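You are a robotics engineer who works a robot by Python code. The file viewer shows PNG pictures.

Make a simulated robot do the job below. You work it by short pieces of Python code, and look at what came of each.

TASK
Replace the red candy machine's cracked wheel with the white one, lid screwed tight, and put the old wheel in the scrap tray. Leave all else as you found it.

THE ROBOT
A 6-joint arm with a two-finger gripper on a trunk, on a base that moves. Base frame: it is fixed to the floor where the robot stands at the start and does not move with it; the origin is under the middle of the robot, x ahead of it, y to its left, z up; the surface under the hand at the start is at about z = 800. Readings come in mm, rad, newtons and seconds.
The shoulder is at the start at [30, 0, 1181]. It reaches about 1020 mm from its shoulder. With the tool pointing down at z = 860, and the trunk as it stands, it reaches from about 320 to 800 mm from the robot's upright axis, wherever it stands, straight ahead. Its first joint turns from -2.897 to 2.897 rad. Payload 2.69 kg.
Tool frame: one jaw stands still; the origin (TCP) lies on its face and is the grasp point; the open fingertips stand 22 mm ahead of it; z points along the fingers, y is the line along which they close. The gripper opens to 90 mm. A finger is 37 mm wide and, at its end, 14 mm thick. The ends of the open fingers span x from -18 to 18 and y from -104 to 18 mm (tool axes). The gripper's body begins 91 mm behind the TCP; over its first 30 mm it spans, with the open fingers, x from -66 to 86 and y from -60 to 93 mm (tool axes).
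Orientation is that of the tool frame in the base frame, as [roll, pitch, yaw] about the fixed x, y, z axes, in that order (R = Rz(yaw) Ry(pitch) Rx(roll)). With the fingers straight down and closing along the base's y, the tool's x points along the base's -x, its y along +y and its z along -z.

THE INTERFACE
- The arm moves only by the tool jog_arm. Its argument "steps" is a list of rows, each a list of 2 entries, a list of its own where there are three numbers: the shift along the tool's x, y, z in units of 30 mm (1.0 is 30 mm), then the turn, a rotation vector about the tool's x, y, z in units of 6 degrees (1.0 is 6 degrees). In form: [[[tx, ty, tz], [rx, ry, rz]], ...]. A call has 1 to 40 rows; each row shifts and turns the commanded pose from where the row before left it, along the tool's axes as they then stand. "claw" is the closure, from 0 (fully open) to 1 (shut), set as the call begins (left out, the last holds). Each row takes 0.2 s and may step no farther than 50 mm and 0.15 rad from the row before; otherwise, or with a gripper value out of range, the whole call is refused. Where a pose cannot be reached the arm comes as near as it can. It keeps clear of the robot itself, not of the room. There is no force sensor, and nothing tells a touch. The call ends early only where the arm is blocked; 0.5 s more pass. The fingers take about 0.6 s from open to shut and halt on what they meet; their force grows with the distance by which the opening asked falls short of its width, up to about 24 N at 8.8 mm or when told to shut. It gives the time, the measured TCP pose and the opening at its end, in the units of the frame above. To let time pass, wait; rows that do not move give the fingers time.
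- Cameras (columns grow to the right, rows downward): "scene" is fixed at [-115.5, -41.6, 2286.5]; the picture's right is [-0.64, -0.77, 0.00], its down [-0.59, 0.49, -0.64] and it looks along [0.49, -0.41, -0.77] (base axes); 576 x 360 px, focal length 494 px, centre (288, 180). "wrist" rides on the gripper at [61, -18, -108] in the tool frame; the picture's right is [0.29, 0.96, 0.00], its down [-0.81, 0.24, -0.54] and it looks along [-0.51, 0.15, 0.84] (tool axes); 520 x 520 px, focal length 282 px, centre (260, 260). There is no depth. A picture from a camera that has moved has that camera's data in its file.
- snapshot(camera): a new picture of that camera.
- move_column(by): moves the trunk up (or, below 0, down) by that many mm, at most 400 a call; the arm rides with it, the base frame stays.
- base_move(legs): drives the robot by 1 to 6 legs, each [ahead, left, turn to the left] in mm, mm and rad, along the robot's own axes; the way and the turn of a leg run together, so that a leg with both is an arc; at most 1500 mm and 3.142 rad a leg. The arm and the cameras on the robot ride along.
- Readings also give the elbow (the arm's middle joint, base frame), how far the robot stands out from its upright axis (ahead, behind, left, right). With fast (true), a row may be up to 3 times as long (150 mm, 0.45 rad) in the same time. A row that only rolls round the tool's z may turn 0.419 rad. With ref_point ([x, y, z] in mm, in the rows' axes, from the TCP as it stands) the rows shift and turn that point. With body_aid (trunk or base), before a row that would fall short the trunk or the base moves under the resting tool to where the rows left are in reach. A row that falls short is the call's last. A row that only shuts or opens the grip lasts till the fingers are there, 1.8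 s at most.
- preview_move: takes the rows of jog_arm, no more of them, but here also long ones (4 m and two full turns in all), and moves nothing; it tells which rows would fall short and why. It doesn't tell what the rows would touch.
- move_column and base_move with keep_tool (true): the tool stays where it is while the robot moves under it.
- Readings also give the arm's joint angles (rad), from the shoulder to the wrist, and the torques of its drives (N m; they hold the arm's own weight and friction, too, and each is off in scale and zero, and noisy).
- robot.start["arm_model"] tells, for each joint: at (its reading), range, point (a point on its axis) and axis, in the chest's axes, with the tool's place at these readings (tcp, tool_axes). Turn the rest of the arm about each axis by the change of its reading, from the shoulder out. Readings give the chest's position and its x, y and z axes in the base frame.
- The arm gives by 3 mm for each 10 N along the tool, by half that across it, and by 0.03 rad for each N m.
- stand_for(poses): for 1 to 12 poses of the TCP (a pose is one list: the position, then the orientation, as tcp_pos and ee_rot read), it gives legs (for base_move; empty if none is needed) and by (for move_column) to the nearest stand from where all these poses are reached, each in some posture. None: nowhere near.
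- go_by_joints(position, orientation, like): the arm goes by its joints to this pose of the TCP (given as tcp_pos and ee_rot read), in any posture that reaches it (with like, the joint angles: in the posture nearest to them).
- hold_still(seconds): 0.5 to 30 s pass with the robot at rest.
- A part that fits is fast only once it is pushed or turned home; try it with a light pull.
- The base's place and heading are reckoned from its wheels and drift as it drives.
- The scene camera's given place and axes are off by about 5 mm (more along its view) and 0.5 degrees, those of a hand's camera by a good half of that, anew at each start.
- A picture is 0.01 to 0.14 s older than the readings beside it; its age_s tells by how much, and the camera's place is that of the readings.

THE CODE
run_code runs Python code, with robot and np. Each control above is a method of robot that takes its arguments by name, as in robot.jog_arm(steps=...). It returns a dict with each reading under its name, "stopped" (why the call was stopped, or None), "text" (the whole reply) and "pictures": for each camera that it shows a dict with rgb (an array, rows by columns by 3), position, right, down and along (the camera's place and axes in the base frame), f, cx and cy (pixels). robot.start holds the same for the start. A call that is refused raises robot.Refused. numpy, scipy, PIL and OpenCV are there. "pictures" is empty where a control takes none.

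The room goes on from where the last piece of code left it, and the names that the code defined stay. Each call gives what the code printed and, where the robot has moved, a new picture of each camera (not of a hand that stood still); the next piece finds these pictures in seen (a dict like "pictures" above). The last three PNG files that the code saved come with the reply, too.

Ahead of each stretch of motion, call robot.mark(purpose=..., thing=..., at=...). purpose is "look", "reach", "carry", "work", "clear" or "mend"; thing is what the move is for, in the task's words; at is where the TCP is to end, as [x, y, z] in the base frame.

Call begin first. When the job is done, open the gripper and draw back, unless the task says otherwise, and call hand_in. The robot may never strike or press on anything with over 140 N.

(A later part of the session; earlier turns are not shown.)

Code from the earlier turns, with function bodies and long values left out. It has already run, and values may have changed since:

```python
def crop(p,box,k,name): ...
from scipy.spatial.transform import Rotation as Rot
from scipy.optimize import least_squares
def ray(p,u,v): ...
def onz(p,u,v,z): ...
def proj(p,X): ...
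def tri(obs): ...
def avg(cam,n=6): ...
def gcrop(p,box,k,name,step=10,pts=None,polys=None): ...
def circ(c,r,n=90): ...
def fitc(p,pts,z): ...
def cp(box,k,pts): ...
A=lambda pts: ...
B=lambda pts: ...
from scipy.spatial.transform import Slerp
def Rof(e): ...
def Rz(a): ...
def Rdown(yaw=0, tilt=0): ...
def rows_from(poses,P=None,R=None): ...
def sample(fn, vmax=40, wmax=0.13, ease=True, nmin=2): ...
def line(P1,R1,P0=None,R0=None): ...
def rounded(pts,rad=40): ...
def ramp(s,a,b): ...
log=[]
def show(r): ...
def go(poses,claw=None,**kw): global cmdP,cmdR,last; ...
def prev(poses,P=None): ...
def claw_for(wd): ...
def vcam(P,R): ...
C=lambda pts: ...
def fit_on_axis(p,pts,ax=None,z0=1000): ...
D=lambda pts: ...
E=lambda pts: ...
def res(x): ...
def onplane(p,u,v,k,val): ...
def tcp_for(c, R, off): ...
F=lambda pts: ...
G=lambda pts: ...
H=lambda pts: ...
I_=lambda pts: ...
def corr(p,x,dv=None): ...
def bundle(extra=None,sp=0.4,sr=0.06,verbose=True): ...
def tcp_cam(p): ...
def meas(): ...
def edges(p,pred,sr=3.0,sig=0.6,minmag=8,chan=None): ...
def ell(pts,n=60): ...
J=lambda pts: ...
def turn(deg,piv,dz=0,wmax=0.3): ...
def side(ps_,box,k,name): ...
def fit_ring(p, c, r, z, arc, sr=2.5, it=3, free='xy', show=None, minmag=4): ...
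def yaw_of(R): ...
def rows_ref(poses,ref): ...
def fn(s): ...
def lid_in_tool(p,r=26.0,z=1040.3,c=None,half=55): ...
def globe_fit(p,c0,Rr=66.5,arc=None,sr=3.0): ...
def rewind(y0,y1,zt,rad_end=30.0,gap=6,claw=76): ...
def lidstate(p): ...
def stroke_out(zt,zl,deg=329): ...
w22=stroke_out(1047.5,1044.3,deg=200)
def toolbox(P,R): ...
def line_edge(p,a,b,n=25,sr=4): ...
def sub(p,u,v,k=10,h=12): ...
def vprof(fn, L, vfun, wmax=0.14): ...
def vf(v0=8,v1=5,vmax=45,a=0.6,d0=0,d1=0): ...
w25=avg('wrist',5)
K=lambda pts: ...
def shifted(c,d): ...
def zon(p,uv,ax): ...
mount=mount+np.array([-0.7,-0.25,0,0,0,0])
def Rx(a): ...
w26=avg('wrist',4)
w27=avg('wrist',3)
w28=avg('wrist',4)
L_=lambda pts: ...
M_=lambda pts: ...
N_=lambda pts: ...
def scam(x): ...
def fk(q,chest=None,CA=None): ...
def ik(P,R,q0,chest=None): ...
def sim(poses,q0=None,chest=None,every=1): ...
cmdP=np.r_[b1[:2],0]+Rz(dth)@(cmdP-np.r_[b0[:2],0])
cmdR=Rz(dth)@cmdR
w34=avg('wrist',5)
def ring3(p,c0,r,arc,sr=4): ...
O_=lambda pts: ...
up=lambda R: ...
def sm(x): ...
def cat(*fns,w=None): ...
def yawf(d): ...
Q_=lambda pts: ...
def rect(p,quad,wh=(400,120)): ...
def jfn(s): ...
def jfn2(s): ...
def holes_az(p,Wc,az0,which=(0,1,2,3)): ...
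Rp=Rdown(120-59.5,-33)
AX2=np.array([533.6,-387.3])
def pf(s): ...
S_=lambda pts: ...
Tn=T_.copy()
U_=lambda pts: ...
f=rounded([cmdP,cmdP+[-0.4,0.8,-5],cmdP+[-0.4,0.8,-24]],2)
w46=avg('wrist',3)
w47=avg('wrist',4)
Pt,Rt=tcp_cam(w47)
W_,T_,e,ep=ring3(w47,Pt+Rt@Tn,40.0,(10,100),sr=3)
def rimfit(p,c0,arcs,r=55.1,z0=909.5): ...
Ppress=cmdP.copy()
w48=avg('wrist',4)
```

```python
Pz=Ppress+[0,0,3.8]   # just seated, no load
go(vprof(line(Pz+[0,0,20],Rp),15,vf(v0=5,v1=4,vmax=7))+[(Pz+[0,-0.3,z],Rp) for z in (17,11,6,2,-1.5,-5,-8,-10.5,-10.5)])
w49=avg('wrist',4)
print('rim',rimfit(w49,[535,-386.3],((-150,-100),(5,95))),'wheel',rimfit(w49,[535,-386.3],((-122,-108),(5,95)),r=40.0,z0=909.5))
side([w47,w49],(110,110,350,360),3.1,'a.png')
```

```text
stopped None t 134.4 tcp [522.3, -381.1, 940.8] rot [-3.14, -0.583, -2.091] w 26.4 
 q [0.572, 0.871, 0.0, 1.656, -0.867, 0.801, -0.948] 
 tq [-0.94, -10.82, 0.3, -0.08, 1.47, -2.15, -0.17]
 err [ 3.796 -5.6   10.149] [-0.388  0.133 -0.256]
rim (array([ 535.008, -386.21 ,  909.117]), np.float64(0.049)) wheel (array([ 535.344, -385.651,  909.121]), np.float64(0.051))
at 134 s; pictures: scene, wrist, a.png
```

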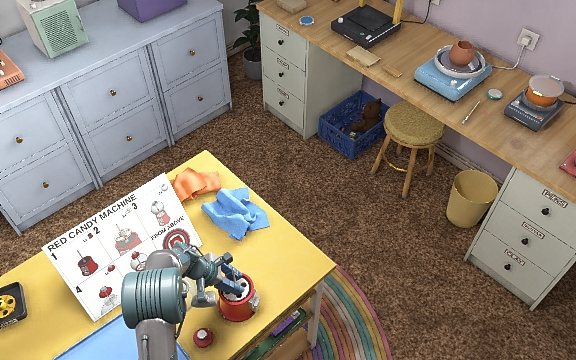

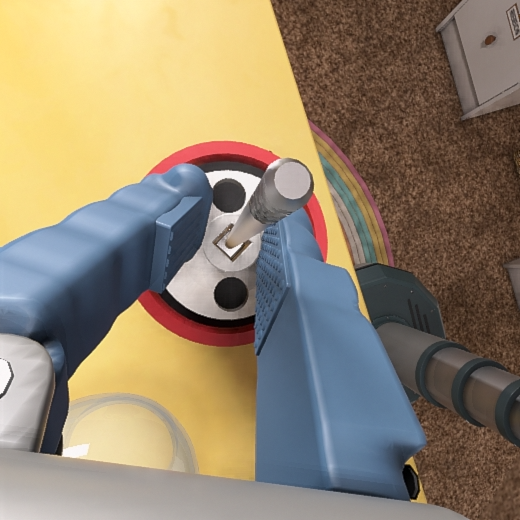

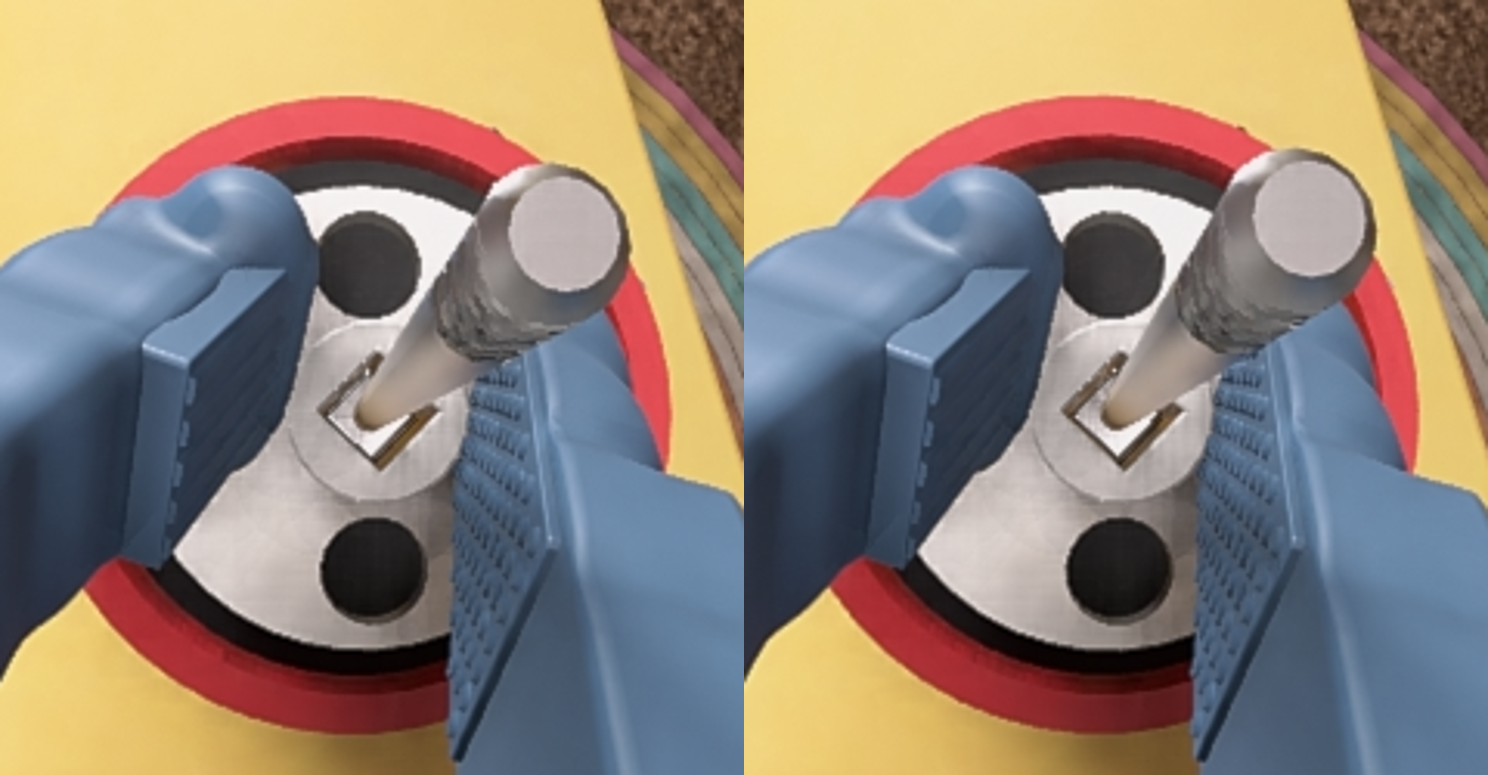

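```python
go([(cmdP+[0,0,5],Rp),(cmdP+[0,0,9],Rp)])
robot.mark(purpose='clear',thing='white wheel',at=[541,-349,1000])
go([(cmdP.copy(),Rp)]*2,claw=claw_for(74))
w50=avg('wrist',3)
print('rim',rimfit(w50,[535,-386.3],((-150,-100),(5,95))),'wheel',rimfit(w50,[535,-386.3],((-122,-108),(5,95)),r=40.0,z0=909.5))
off=np.array([3.0,-6.0,-0.7])
GL=np.array([662.5,-246.0]); Rn=Rdown(70)@Rx(-4)
Ppre=tcp_for([*GL,926.5],Rn,[0,-34,38])-off
f=rounded([cmdP,cmdP+cmdR@[0,3,-10],cmdP+cmdR@[0,3,-95],Ppre+[-10,-10,40],Ppre],[4,25,30]); sl=Slerp([0,1],Rot.from_matrix([Rp,Rn]))
ps=vprof(lambda s:(f(s),sl(ramp(s*f.L,70,f.L-25)).as_matrix()),f.L,vf(v0=7,v1=7,vmax=36))
fing=np.array([[x,y,z] for x in (-18,0,18) for y in (-90,-74,0,18) for z in (22,0,-30,-60)]+[[x,y,-91] for x in np.linspace(-66,86,9) for y in np.linspace(-60,93,9)])
rod=np.array([[534.7,-386.6,z] for z in np.arange(930,1033,3)])
for P_,R_ in ps:
    B_=P_+off+fing@R_.T; print(P_.round(),'rod',np.linalg.norm(B_[:,None]-rod[None],axis=2).min().round(),'low',B_[:,2].min().round())
r=prev(ps); assert 'every row is in reach' in r['text']
go(ps[:3]); robot.mark(purpose='reach',thing='globe',at=list(Ppre+off-[0,0,28])); go(ps[3:])
w51=avg('wrist',4); c51=corr(w51,mount); g=globe_fit(w51,[*GL,856],Rr=67.5,sr=5); print(g)
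gcrop(w51,(90,20,340,280),4,'a.png',polys=[proj(c51,circ([*g[0][:2],g[0][2]+70.4],28.1))])
side([w49,w50],(110,110,350,360),3.1,'b.png')
```

```text
stopped None t 135.0 tcp [522.4, -381.1, 940.9] rot [-3.141, -0.583, -2.091] w 26.4 
 q [0.572, 0.866, 0.0, 1.663, -0.867, 0.799, -0.946] 
 tq [0.58, -24.27, -0.2, -5.38, -0.44, 0.03, 0.02]
 err [ 3.896 -5.6    1.249] [-0.365  0.175 -0.287]
stopped None t 136.2 tcp [522.0, -380.6, 940.7] rot [-3.136, -0.579, -2.094] w 74.2 
 q [0.574, 0.86, 0.0, 1.67, -0.869, 0.792, -0.941] 
 tq [1.04, -26.12, -0.17, -6.86, -0.65, 0.37, -0.01]
 err [ 3.496 -5.1    1.049] [-0.284 -0.147 -0.302]
rim (array([ 534.526, -385.436,  909.306]), np.float64(0.051)) wheel (array([ 535.032, -385.011,  909.343]), np.float64(0.05))
[ 519. -370.  947.] rod 17.0 low 918.0
[ 523. -362.  960.] rod 17.0 low 932.0
[ 530. -349.  985.] rod 17.0 low 956.0
[ 542. -330. 1011.] rod 27.0 low 981.0
[ 563. -305. 1016.] rod 57.0 low 985.0
[ 585. -279. 1013.] rod 92.0 low 982.0
[ 608. -254. 1008.] rod 105.0 low 978.0
[ 623. -237.  991.] rod 97.0 low 962.0
[ 628. -231.  976.] rod 95.0 low 947.0
[ 630. -229.  967.] rod 95.0 low 939.0
every row is in reach
stopped None t 137.3 tcp [531.2, -353.8, 985.8] rot [-3.139, -0.578, -2.089] w 74.2 
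 q [0.527, 0.771, 0.0, 1.696, -0.803, 0.855, -0.986] 
 tq [1.04, -24.63, 0.08, -6.75, -0.72, 0.41, -0.01]
 err [ 0.964 -5.13   1.295] [-0.163 -0.05  -0.11 ]
stopped None t 139.1 tcp [633.3, -236.1, 967.7] rot [3.072, -0.002, -1.924] w 74.2 
 q [0.483, 0.826, 0.0, 1.51, -0.01, 0.881, -1.695] 
 tq [1.72, -27.05, 0.42, -7.13, -0.12, 0.02, -0.05]
 err [ 3.181 -6.794  0.221] [-0.112  0.028 -0.237]
(array([ 662.074, -247.773,  856.697]), array([ -0.044, -37.749, 107.724]), np.float64(0.060542500642362995), 90)
at 139 s; pictures: scene, wrist, a.png, b.png
```

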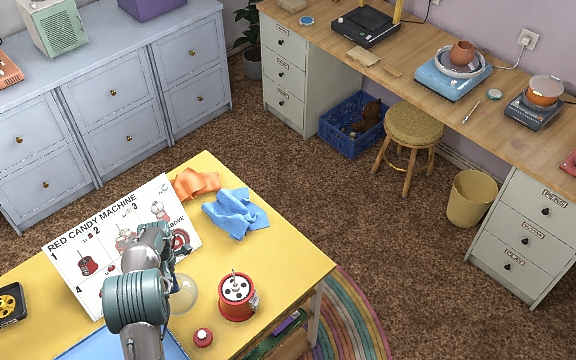

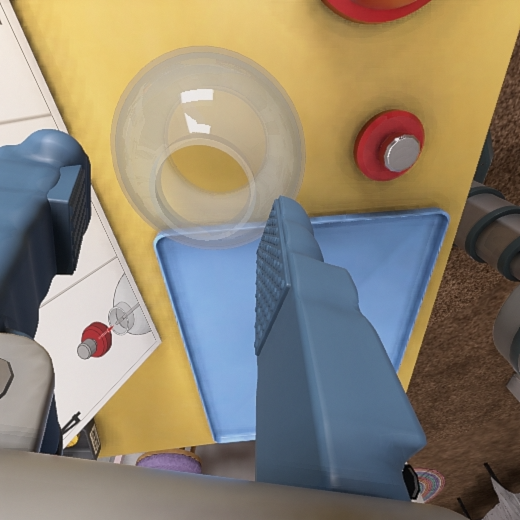

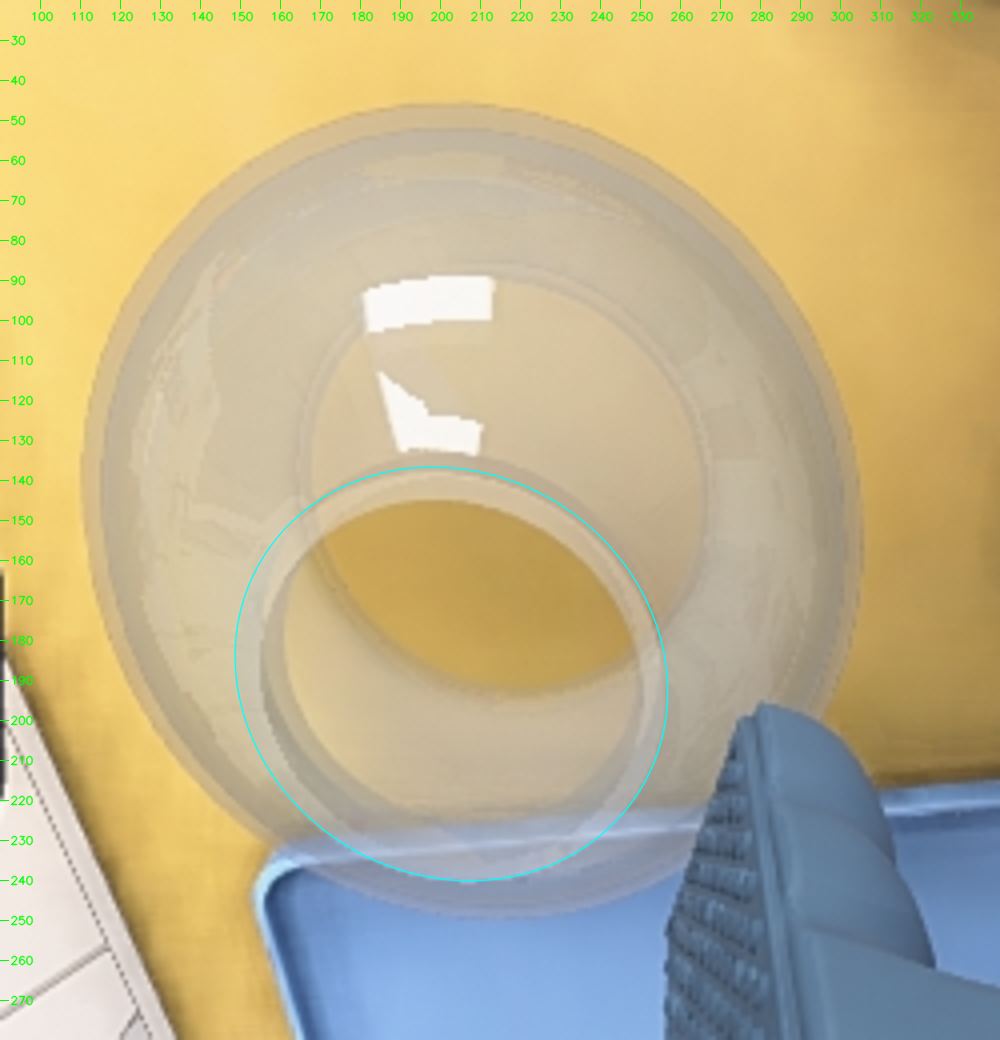

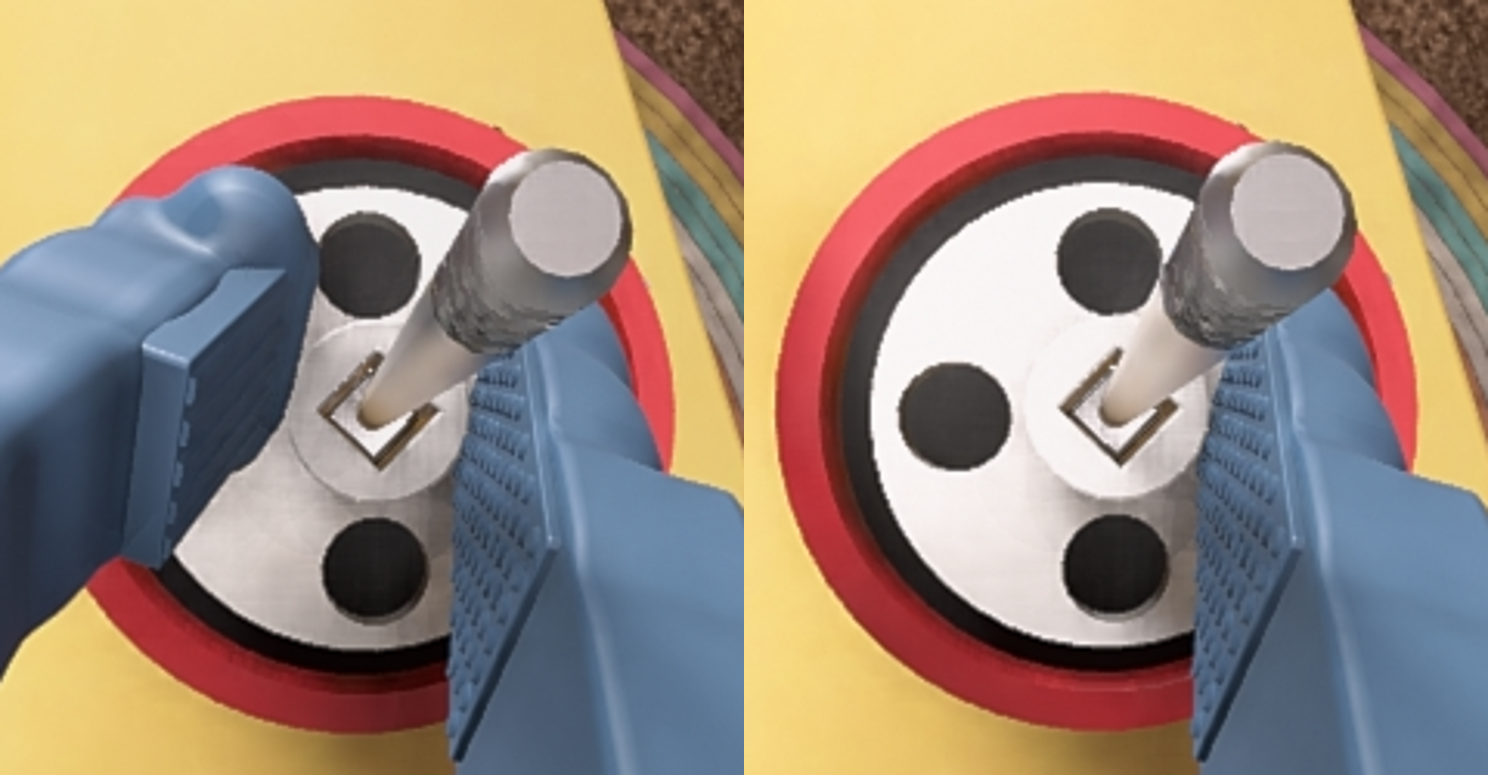

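```python
gc=cmdP+cmdR@g[1]
f=rounded([cmdP,tcp_for(gc,Rn,[0,-36,89]),tcp_for(gc,Rn,[0,-32.6,79.8])],6)
go(vprof(lambda s:(f(s),Rn),f.L,vf(v0=8,v1=4,vmax=12)))
w52=avg('wrist',3); g=globe_fit(w52,g[0],Rr=67.5); print(g)
d=g[1]-[0,-32.2,79.6]; print(d); assert np.linalg.norm(d)<3.5
go([(cmdP+cmdR@d,Rn)]*4,claw=1.0)
w53=avg('wrist',3); g=globe_fit(w53,g[0],Rr=67.5); print(g); Tg=g[1]
side([w27,w53],(85,25,335,290),3,'a.png')
```

```text
stopped None t 140.2 tcp [635.3, -238.8, 938.6] rot [3.072, -0.002, -1.924] w 74.2 
 q [0.483, 0.876, 0.0, 1.499, -0.009, 0.843, -1.693] 
 tq [1.96, -27.5, 0.06, -6.94, -0.28, 0.0, -0.05]
 err [ 2.17  -8.445 -0.664] [-0.112  0.028 -0.237]
(array([ 661.664, -247.606,  855.335]), array([  0.274, -33.513,  79.918]), np.float64(0.0548566560690702), 90)
[ 0.274 -1.313  0.318]
stopped None t 141.3 tcp [637.7, -237.9, 939.1] rot [3.072, -0.002, -1.924] w 54.0 
 q [0.483, 0.88, 0.0, 1.494, -0.01, 0.846, -1.693] 
 tq [1.55, -27.07, 0.31, -6.96, -0.32, -0.09, -0.03]
 err [ 3.454 -6.847  0.244] [-0.112  0.028 -0.237]
(array([ 661.809, -246.558,  855.766]), array([ -0.176, -31.722,  80.386]), np.float64(0.04972867105453105), 90)
at 141 s; pictures: scene, wrist, a.png
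```

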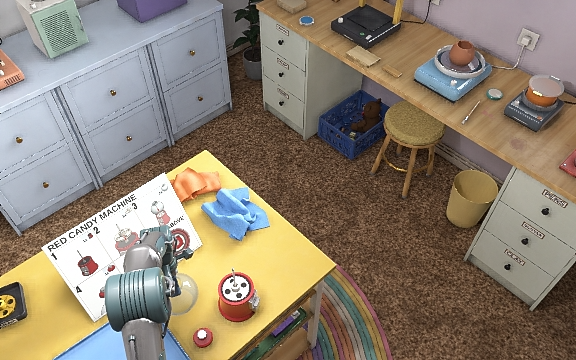

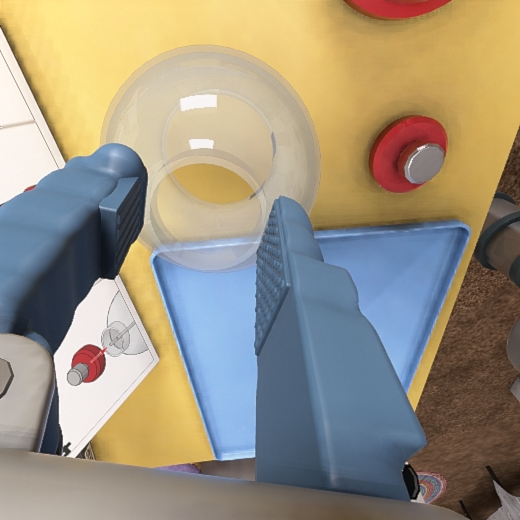

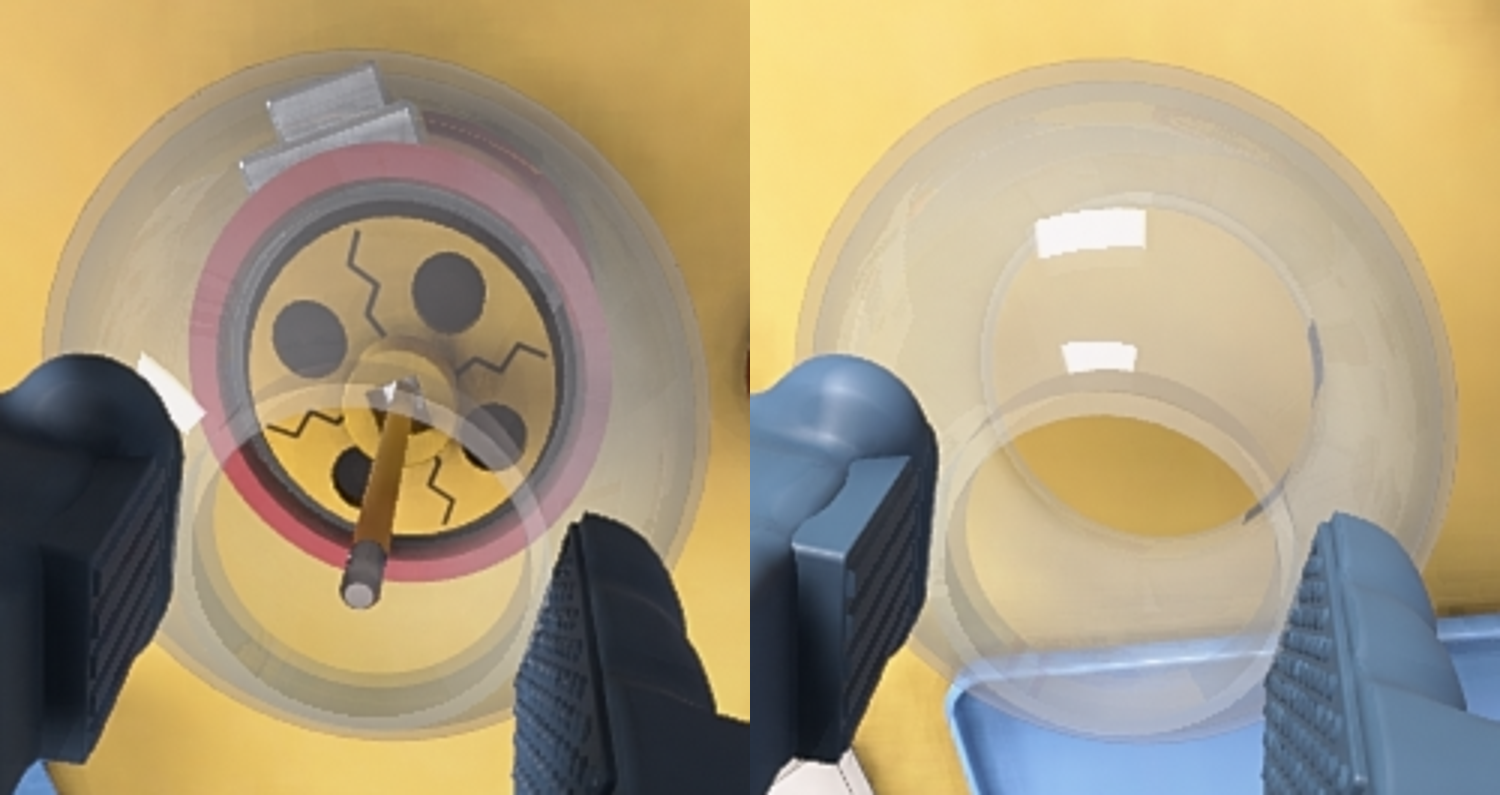

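```python
AX2=np.array([534.7,-386.6]); off=np.array([2.8,-6.6,-0.5])
gc0=cmdP+cmdR@Tg; gcT=np.r_[AX2,974]-off
f=rounded([gc0,gc0+[0,0,60],[635,-272,1135],[gcT[0],gcT[1],1135],gcT],[30,70,28])
def pf(s):
    R=Rdown(70+10*s)@Rx(-4); return f(s)-R@Tg,R
ps=vprof(pf,f.L,vf(v0=7,v1=5,vmax=36,a=0.4))
for P_,R_ in ps:
    c=P_+R_@Tg+off; print(c.round(),round(np.linalg.norm(c[:2]-AX2)),end=' | ')
r=prev(ps); assert 'every row is in reach' in r['text']
robot.mark(purpose='carry',thing='globe',at=list(np.r_[AX2,956]-ps[-1][1]@Tg))
go(ps); Rn=cmdR.copy()
w54=avg('wrist',5); c54=corr(w54,mount); g=globe_fit(w54,[*AX2,974],Rr=67.5,sr=4); print(g)
print('rim',rimfit(w54,AX2,((-20,200),)),'wheel',rimfit(w54,AX2,((-20,200),),r=40.0))
gcrop(w54,(90,30,335,290),4.2,'a.png')
```

```text
[ 662. -246.  864.] 189 | [ 662. -246.  876.] 189 | [ 662. -246.  894.] 189 | [ 661. -248.  920.] 187 | [ 657. -252.  954.] 182 | [ 654. -257.  989.] 176 | [ 650. -262. 1023.] 170 | [ 646. -267. 1058.] 163 | [ 640. -274. 1091.] 154 | [ 626. -290. 1119.] 133 | [ 605. -313. 1132.] 102 | [ 581. -338. 1134.] 67 | [ 557. -363. 1134.] 32 | [ 537. -385. 1121.] 3 | [ 535. -387. 1086.] 0 | [ 535. -387. 1051.] 0 | [ 535. -387. 1022.] 0 | [ 535. -387. 1002.] 0 | [ 535. -387.  989.] 0 | [ 535. -387.  980.] 0 | [ 535. -387.  974.] 0 | every row is in reach
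stopped None t 145.9 tcp [508.9, -381.4, 1057.1] rot [3.069, -0.004, -1.753] w 54.0 
 q [0.787, 0.668, 0.0, 1.534, -0.052, 1.005, -2.145] 
 tq [1.54, -25.23, -0.15, -8.86, -0.29, 0.22, -0.03]
 err [ 2.673 -5.748  0.197] [-0.197  0.197 -0.44 ]
(array([ 534.891, -385.071,  972.378]), array([ -0.324, -31.797,  80.381]), np.float64(0.08535491530190598), 88)
rim (array([ 533.776, -387.243,  908.489]), np.float64(0.076)) wheel (array([ 534.124, -386.974,  909.032]), np.float64(0.099))
at 146 s; pictures: scene, wrist, a.png
```

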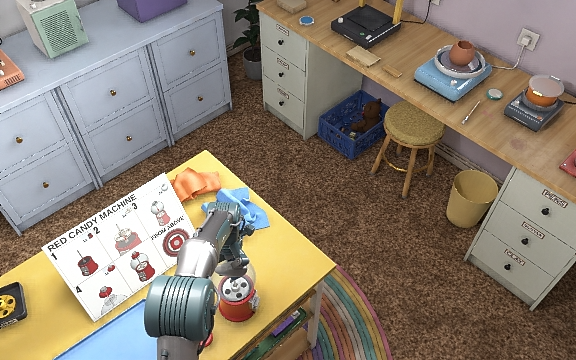

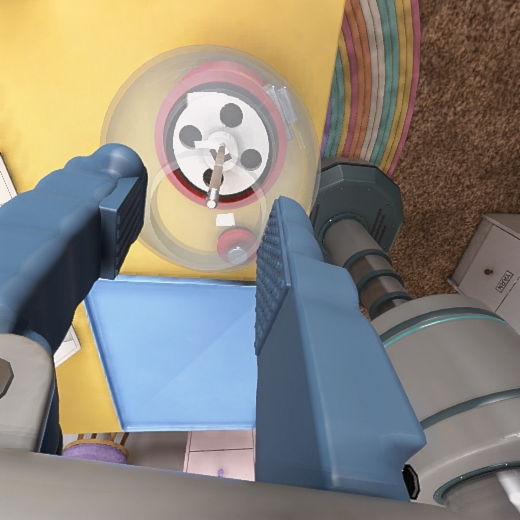

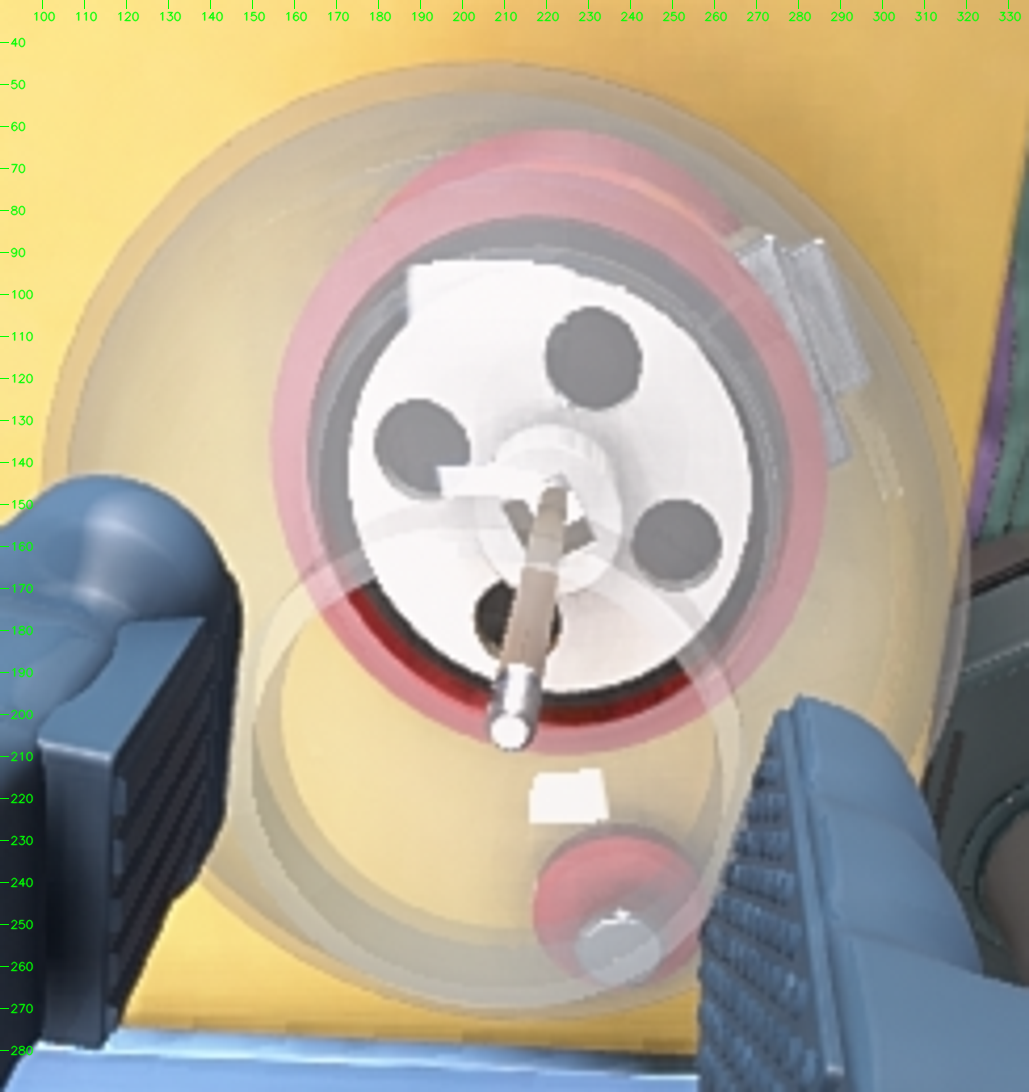

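```python
f=rounded([cmdP,cmdP+[-1.1,-2.1,-4],cmdP+[-1.1,-2.1,-21.5]],2)
go(vprof(lambda s:(f(s),Rn),f.L,vf(v0=3,v1=2,vmax=4)))
w55=avg('wrist',5); g=globe_fit(w55,[*AX2,956],Rr=67.5,sr=4); print(g)
rm=rimfit(w55,AX2,((-20,200),)); print('rim',rm,'wheel',rimfit(w55,AX2,((-20,200),),r=40.0),'globe-rim',g[0]-rm[0])
side([w27,w55],(85,25,335,290),3,'a.png')
```

```text
stopped None t 147.2 tcp [508.5, -383.8, 1039.0] rot [3.069, -0.004, -1.753] w 54.0 
 q [0.791, 0.696, 0.0, 1.539, -0.052, 0.972, -2.147] 
 tq [1.14, -23.01, -0.4, -6.47, -0.03, -0.15, -0.03]
 err [ 3.373 -6.048  3.597] [-0.197  0.197 -0.44 ]
(array([ 533.265, -387.989,  954.18 ]), array([ -0.325, -31.854,  80.745]), np.float64(0.08606792363474369), 88)
rim (array([ 533.203, -388.141,  908.26 ]), np.float64(0.067)) wheel (array([ 533.542, -387.822,  908.193]), np.float64(0.054)) globe-rim [ 0.062  0.152 45.92 ]
at 147 s; pictures: scene, wrist, a.png
```

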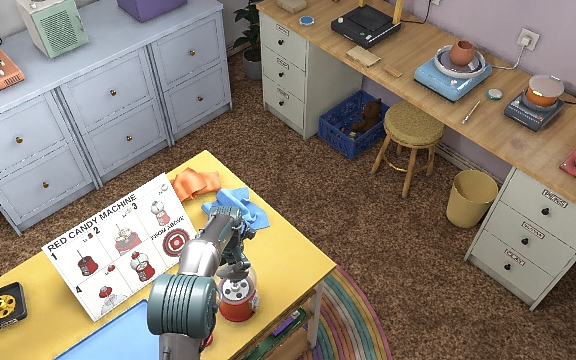

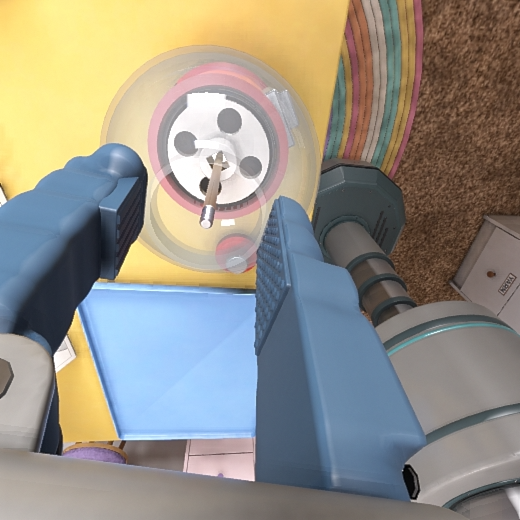

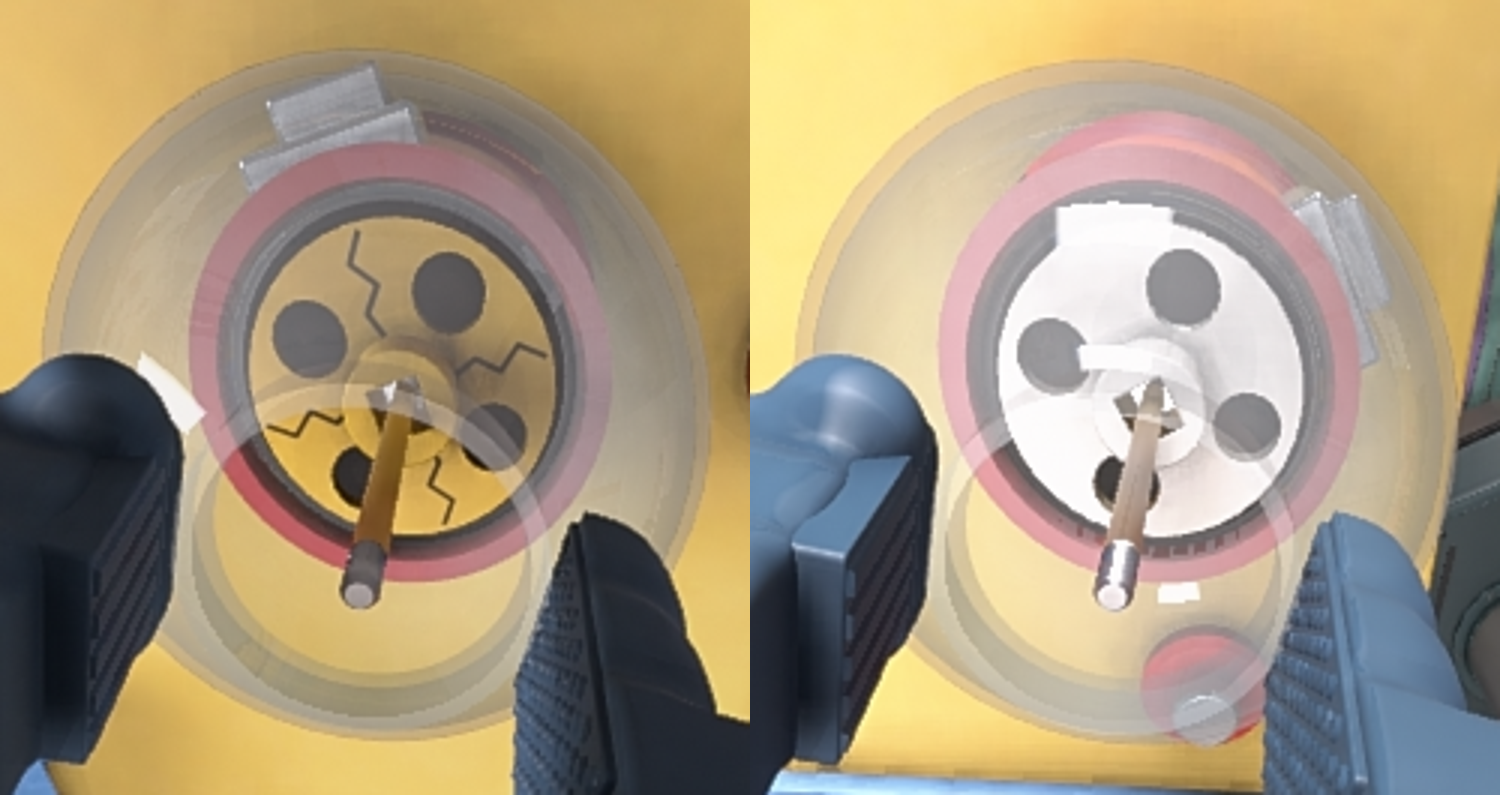

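```python
go([(cmdP+[0,0,3],Rn)])
robot.mark(purpose='clear',thing='globe',at=[505,-380,1075])
go([(cmdP.copy(),Rn)]*2,claw=claw_for(76))
w56=avg('wrist',3); g=globe_fit(w56,[*AX2,955],Rr=67.5,sr=4); rm=rimfit(w56,AX2,((-20,200),)); print('globe-rim',g[0]-rm[0],rm)
LD=np.array([509.5,-235.0]); Rl=Rdown(48); off=np.array([3,-6.3,-0.5])
Ppre=tcp_for([*LD,858],Rl,[0,-35,0])-off
f=rounded([cmdP,cmdP+cmdR@[0,3,0]+[0,0,10],cmdP+cmdR@[0,3,0]+[0,0,50],[Ppre[0],Ppre[1],1075],Ppre],[4,20,70]); sl=Slerp([0,1],Rot.from_matrix([Rn,Rl]))
ps=vprof(lambda s:(f(s),sl(ramp(s*f.L,35,230)).as_matrix()),f.L,vf(v0=7,v1=8,vmax=42))
fing=np.array([[x,y,z] for x in (-18,0,18) for y in (-95,-76,0,18) for z in (22,0,-30,-60)]+[[x,y,z] for x in np.linspace(-66,86,9) for y in np.linspace(-60,93,9) for z in (-91,-121,-160)])
for P_,R_ in ps:
    B_=P_+off+fing@R_.T; print(P_.round(),'globe',(np.linalg.norm(B_-[*AX2,956],axis=1).min()-67.5).round(),'rod',np.linalg.norm(B_[:,None]-rod[None],axis=2).min().round(),end=' | ')
r=prev(ps); assert 'every row is in reach' in r['text']
robot.mark(purpose='reach',thing='lid',at=list(Ppre+off-[0,0,35]))
go(ps)
w57=avg('wrist',4); c57=corr(w57,mount)
W_,T_,e,ep=ring3(w57,[*LD,821],26.0,(130,320),sr=4); print(W_,T_,e)
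gcrop(w57,(110,100,320,290),5,'a.png',pts=ep)
```

```text
stopped None t 147.6 tcp [508.7, -383.8, 1039.0] rot [3.069, -0.004, -1.753] w 54.0 
 q [0.791, 0.696, 0.0, 1.539, -0.052, 0.972, -2.147] 
 tq [0.99, -25.05, -0.43, -7.77, -0.2, 0.06, -0.03]
 err [ 3.573 -6.048  0.597] [-0.197  0.197 -0.44 ]
stopped None t 148.6 tcp [508.9, -383.8, 1038.7] rot [3.069, -0.004, -1.753] w 75.9 
 q [0.791, 0.695, 0.0, 1.541, -0.052, 0.97, -2.147] 
 tq [1.18, -24.93, 0.01, -7.65, -0.13, -0.04, -0.01]
 err [ 3.773 -6.048  0.297] [-0.197  0.197 -0.44 ]
globe-rim [ 0.74   0.213 45.833] (array([ 533.173, -388.307,  908.582]), np.float64(0.057))
[ 503. -377. 1047.] globe 8.0 rod 31.0 | [ 502. -377. 1064.] globe 23.0 rod 33.0 | [ 501. -364. 1087.] globe 44.0 rod 49.0 | [ 495. -324. 1084.] globe 39.0 rod 41.0 | [ 490. -283. 1081.] globe 45.0 rod 56.0 | [ 485. -243. 1073.] globe 51.0 rod 75.0 | [ 482. -214. 1046.] globe 46.0 rod 92.0 | [ 480. -205. 1006.] globe 35.0 rod 98.0 | [ 480. -205.  965.] globe 31.0 rod 98.0 | [ 480. -205.  924.] globe 31.0 rod 96.0 | [ 480. -205.  889.] globe 31.0 rod 96.0 | [ 480. -205.  869.] globe 28.0 rod 96.0 | [ 480. -205.  858.] globe 28.0 rod 96.0 | every row is in reach
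stopped None t 151.7 tcp [484.4, -210.6, 857.5] rot [-3.14, -0.002, -2.305] w 75.9 
 q [0.586, 0.799, 0.0, 2.051, 0.0, 0.3, -1.421] 
 tq [1.13, -22.05, 0.54, -3.85, -0.14, -0.16, -0.06]
 err [ 3.91 -5.32 -1.  ] [-0.146  0.009 -0.067]
[ 508.265 -236.378  821.147] [  2.65  -36.173  36.48 ] 0.03295383158414111
at 152 s; pictures: scene, wrist, a.png
```

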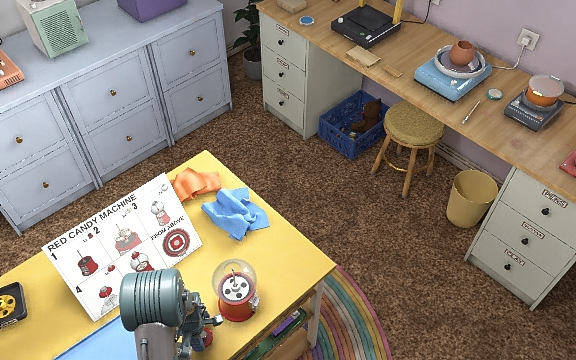

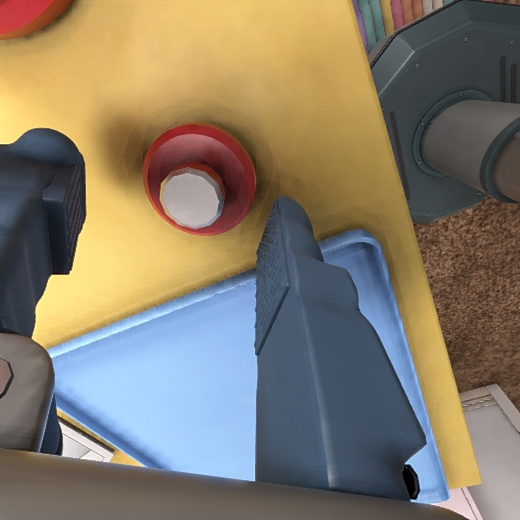

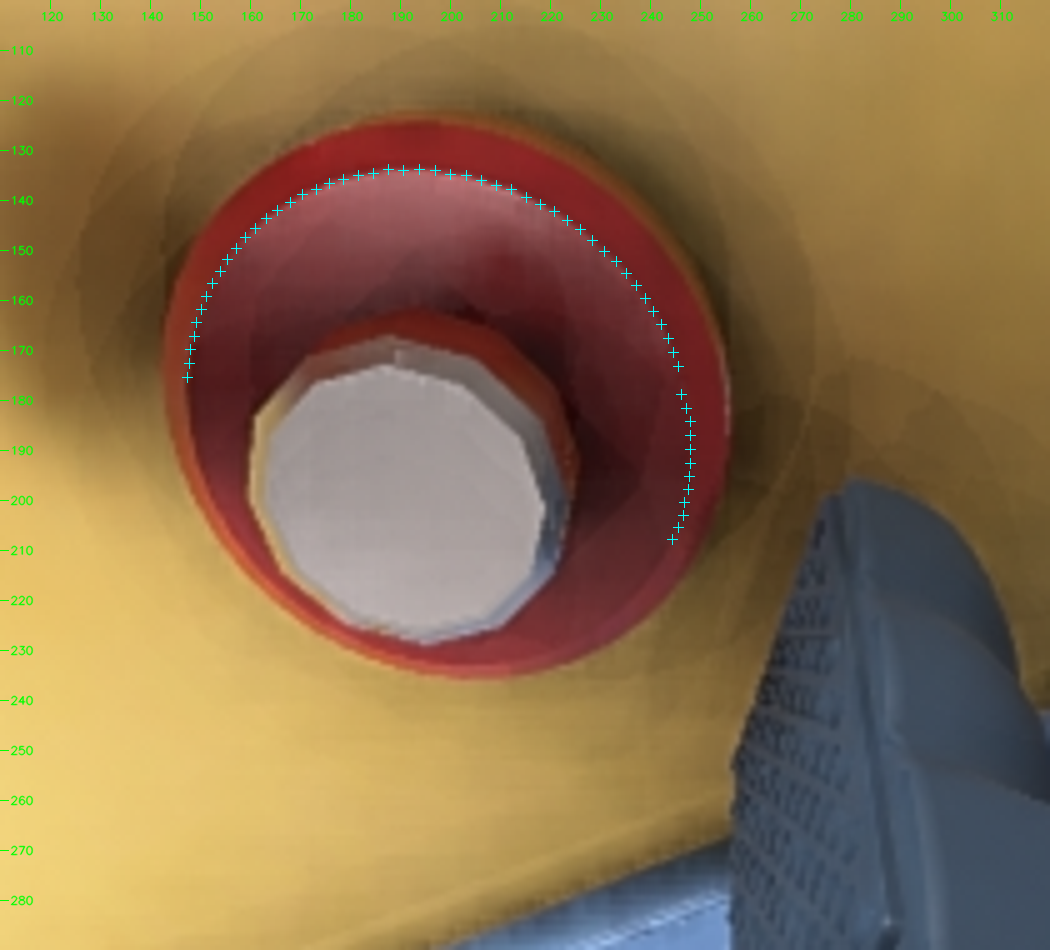

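```python
lc=cmdP+cmdR@T_
f=rounded([cmdP,tcp_for(lc,Rl,[0,-34,12]),tcp_for(lc,Rl,[0,-30.2,3.6])],6)
go(vprof(lambda s:(f(s),Rl),f.L,vf(v0=8,v1=4,vmax=12)))
w58=avg('wrist',3); W_,T_,e,ep=ring3(w58,W_,26.0,(130,320),sr=3); print(W_,T_,e)
d=T_-[0,-29.2,3.3]; print(d); assert np.linalg.norm(d)<3.5 and e<0.1
go([(cmdP+cmdR@d,Rl)]*4,claw=1.0)
w59=avg('wrist',3); W_,Tl,e,ep=ring3(w59,W_,26.0,(130,320),sr=3); print(W_,Tl,e)
side([w22,w59],(100,100,335,320),3.2,'a.png')
```

```text
stopped None t 152.7 tcp [486.1, -216.6, 825.1] rot [3.141, -0.004, -2.305] w 75.9 
 q [0.595, 0.881, 0.0, 2.007, 0.0, 0.262, -1.429] 
 tq [1.58, -23.86, 0.31, -2.75, -0.34, -0.16, 0.01]
 err [ 2.945 -5.354 -0.52 ] [-0.147  0.179 -0.067]
[ 509.685 -236.593  821.021] [ -0.445 -29.452   3.447] 0.039703954758362414
[-0.445 -0.252  0.147]
stopped None t 154.1 tcp [486.3, -217.0, 824.7] rot [-3.136, -0.004, -2.306] w 57.1 
 q [0.593, 0.881, 0.0, 2.012, -0.005, 0.253, -1.424] 
 tq [0.92, -22.82, 0.35, -1.73, -0.26, 0.15, -0.11]
 err [ 2.66  -5.916 -0.774] [-0.385 -0.084 -0.123]
[ 508.207 -235.045  821.463] [ -0.381 -28.383   3.512] 0.04367698602715109
at 154 s; pictures: scene, wrist, a.png
```

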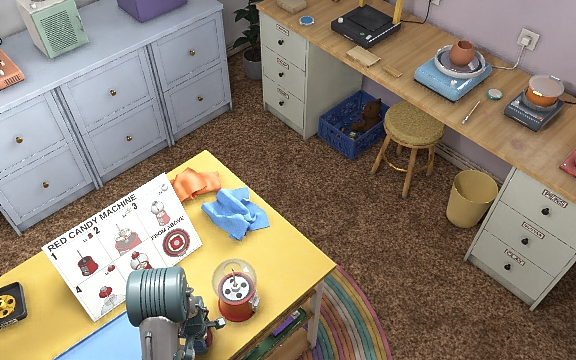

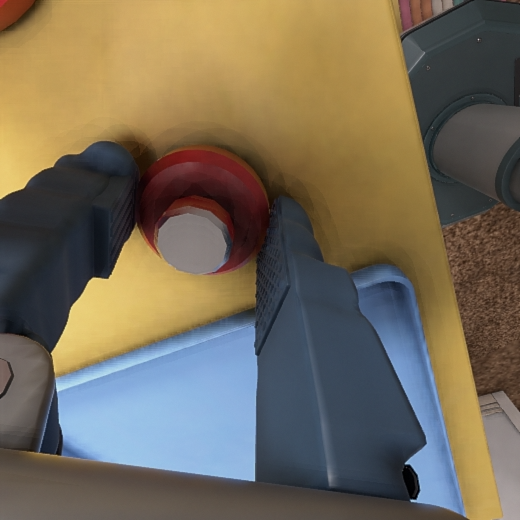

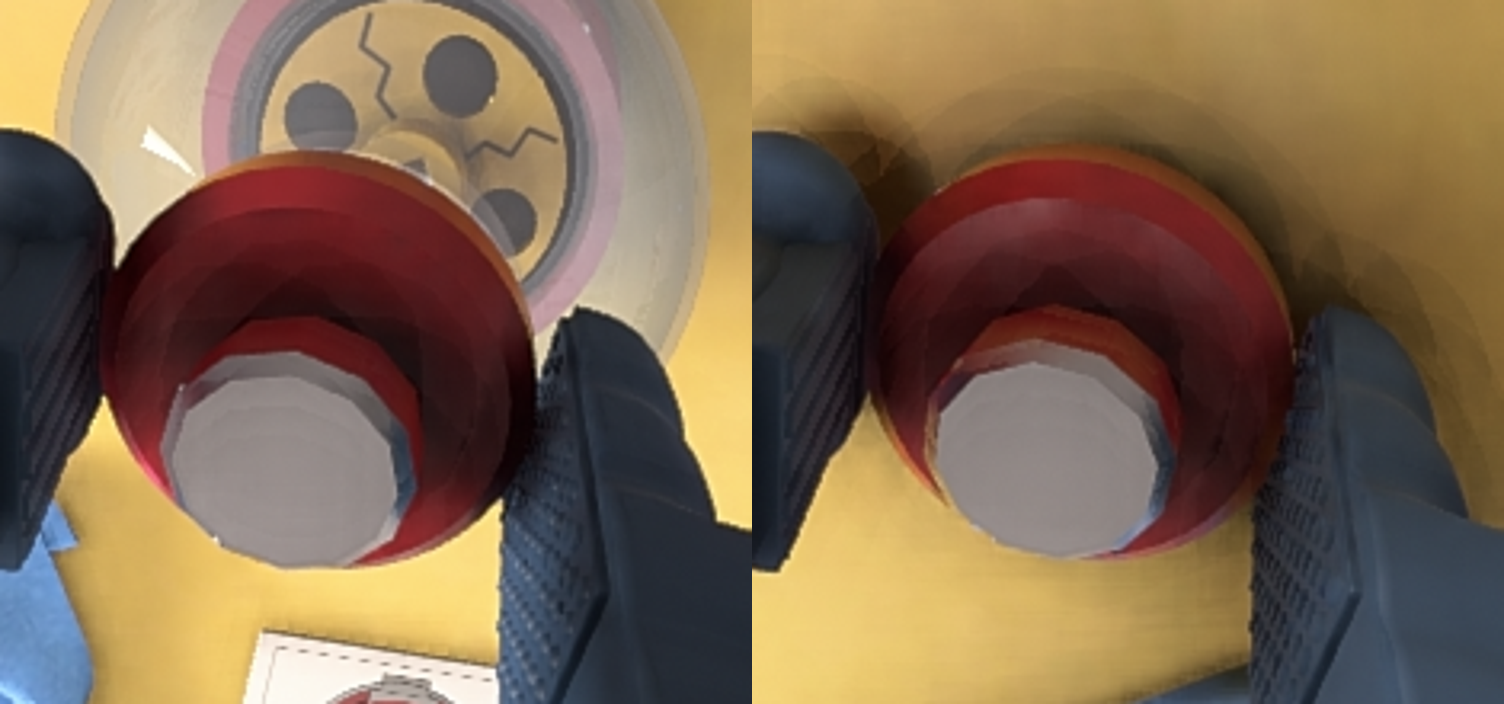

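```python
AX2=np.array([534.0,-387.2]); off=np.array([3.2,-6.0,-0.2])
Rs0=Rdown(120)
lc0=cmdP+cmdR@Tl; lcT=np.r_[AX2,1062]-off
f=rounded([lc0,lc0+[0,0,260],lcT+[0,0,22],lcT],[70,18])
def pf(s):
    R=Rdown(48+72*ramp(s*f.L,150,f.L-25)); return f(s)-R@Tl,R
ps=vprof(pf,f.L,vf(v0=8,v1=5,vmax=42,a=0.5))
fing=np.array([[x,y,z] for x in (-18,0,18) for y in (-78,-58,-29,0,18) for z in (22,0,-30,-60)]+[[x,y,z] for x in np.linspace(-66,86,9) for y in np.linspace(-60,93,9) for z in (-91,-121,-160)])
for P_,R_ in ps:
    B_=P_+off+fing@R_.T; print(P_.round(),'globe',(np.linalg.norm(B_-[*AX2,956],axis=1).min()-67.5).round(),end=' | ')
r=prev(ps); assert 'every row is in reach' in r['text']
robot.mark(purpose='carry',thing='lid',at=list(np.r_[AX2,1044]-Rs0@Tl))
go(ps)
w60=avg('wrist',5); c60=corr(w60,mount); Pt,Rt=tcp_cam(w60)
W_,T_,e,ep=ring3(w60,Pt+Rt@Tl,26.0,(205,395),sr=3); print('lid',W_,T_,e)
g=globe_fit(w60,[*AX2,955],Rr=67.5,sr=4); print(g)
print('rim',rimfit(w60,AX2,((215,385),)),'wheel',rimfit(w60,AX2,((215,385),),r=40.0))
gcrop(w60,(110,40,335,300),4.2,'a.png')
```

```text
[ 484. -211.  836.] globe 22.0 | [ 484. -211.  853.] globe 23.0 | [ 484. -211.  880.] globe 23.0 | [ 484. -211.  921.] globe 37.0 | [ 484. -211.  963.] globe 37.0 | [ 482. -213.  993.] globe 41.0 | [ 480. -217. 1019.] globe 51.0 | [ 479. -224. 1044.] globe 64.0 | [ 480. -239. 1066.] globe 73.0 | [ 483. -263. 1080.] globe 72.0 | [ 487. -292. 1086.] globe 64.0 | [ 492. -321. 1087.] globe 52.0 | [ 497. -349. 1087.] globe 44.0 | [ 503. -376. 1087.] globe 42.0 | [ 506. -392. 1082.] globe 37.0 | [ 506. -396. 1072.] globe 27.0 | [ 506. -396. 1066.] globe 20.0 | every row is in reach
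stopped None t 157.9 tcp [510.7, -402.1, 1066.0] rot [-3.138, -0.003, -1.049] w 57.1 
 q [0.827, 0.663, 0.0, 1.518, 0.002, 0.967, -2.922] 
 tq [0.5, -25.66, -0.32, -8.38, -0.27, -0.09, 0.03]
 err [ 4.29  -6.379  0.288] [-0.046 -0.264 -0.103]
lid [ 535.628 -386.739 1062.241] [ -0.38  -28.369   3.34 ] 0.02816351782794868
(array([ 535.054, -386.996,  956.551]), array([ -0.54 , -27.323, 109.028]), np.float64(0.08058795819117393), 89)
rim (array([ 534.203, -386.993,  909.771]), np.float64(0.073)) wheel (array([ 534.594, -387.007,  910.102]), np.float64(0.085))
at 158 s; pictures: scene, wrist, a.png
```

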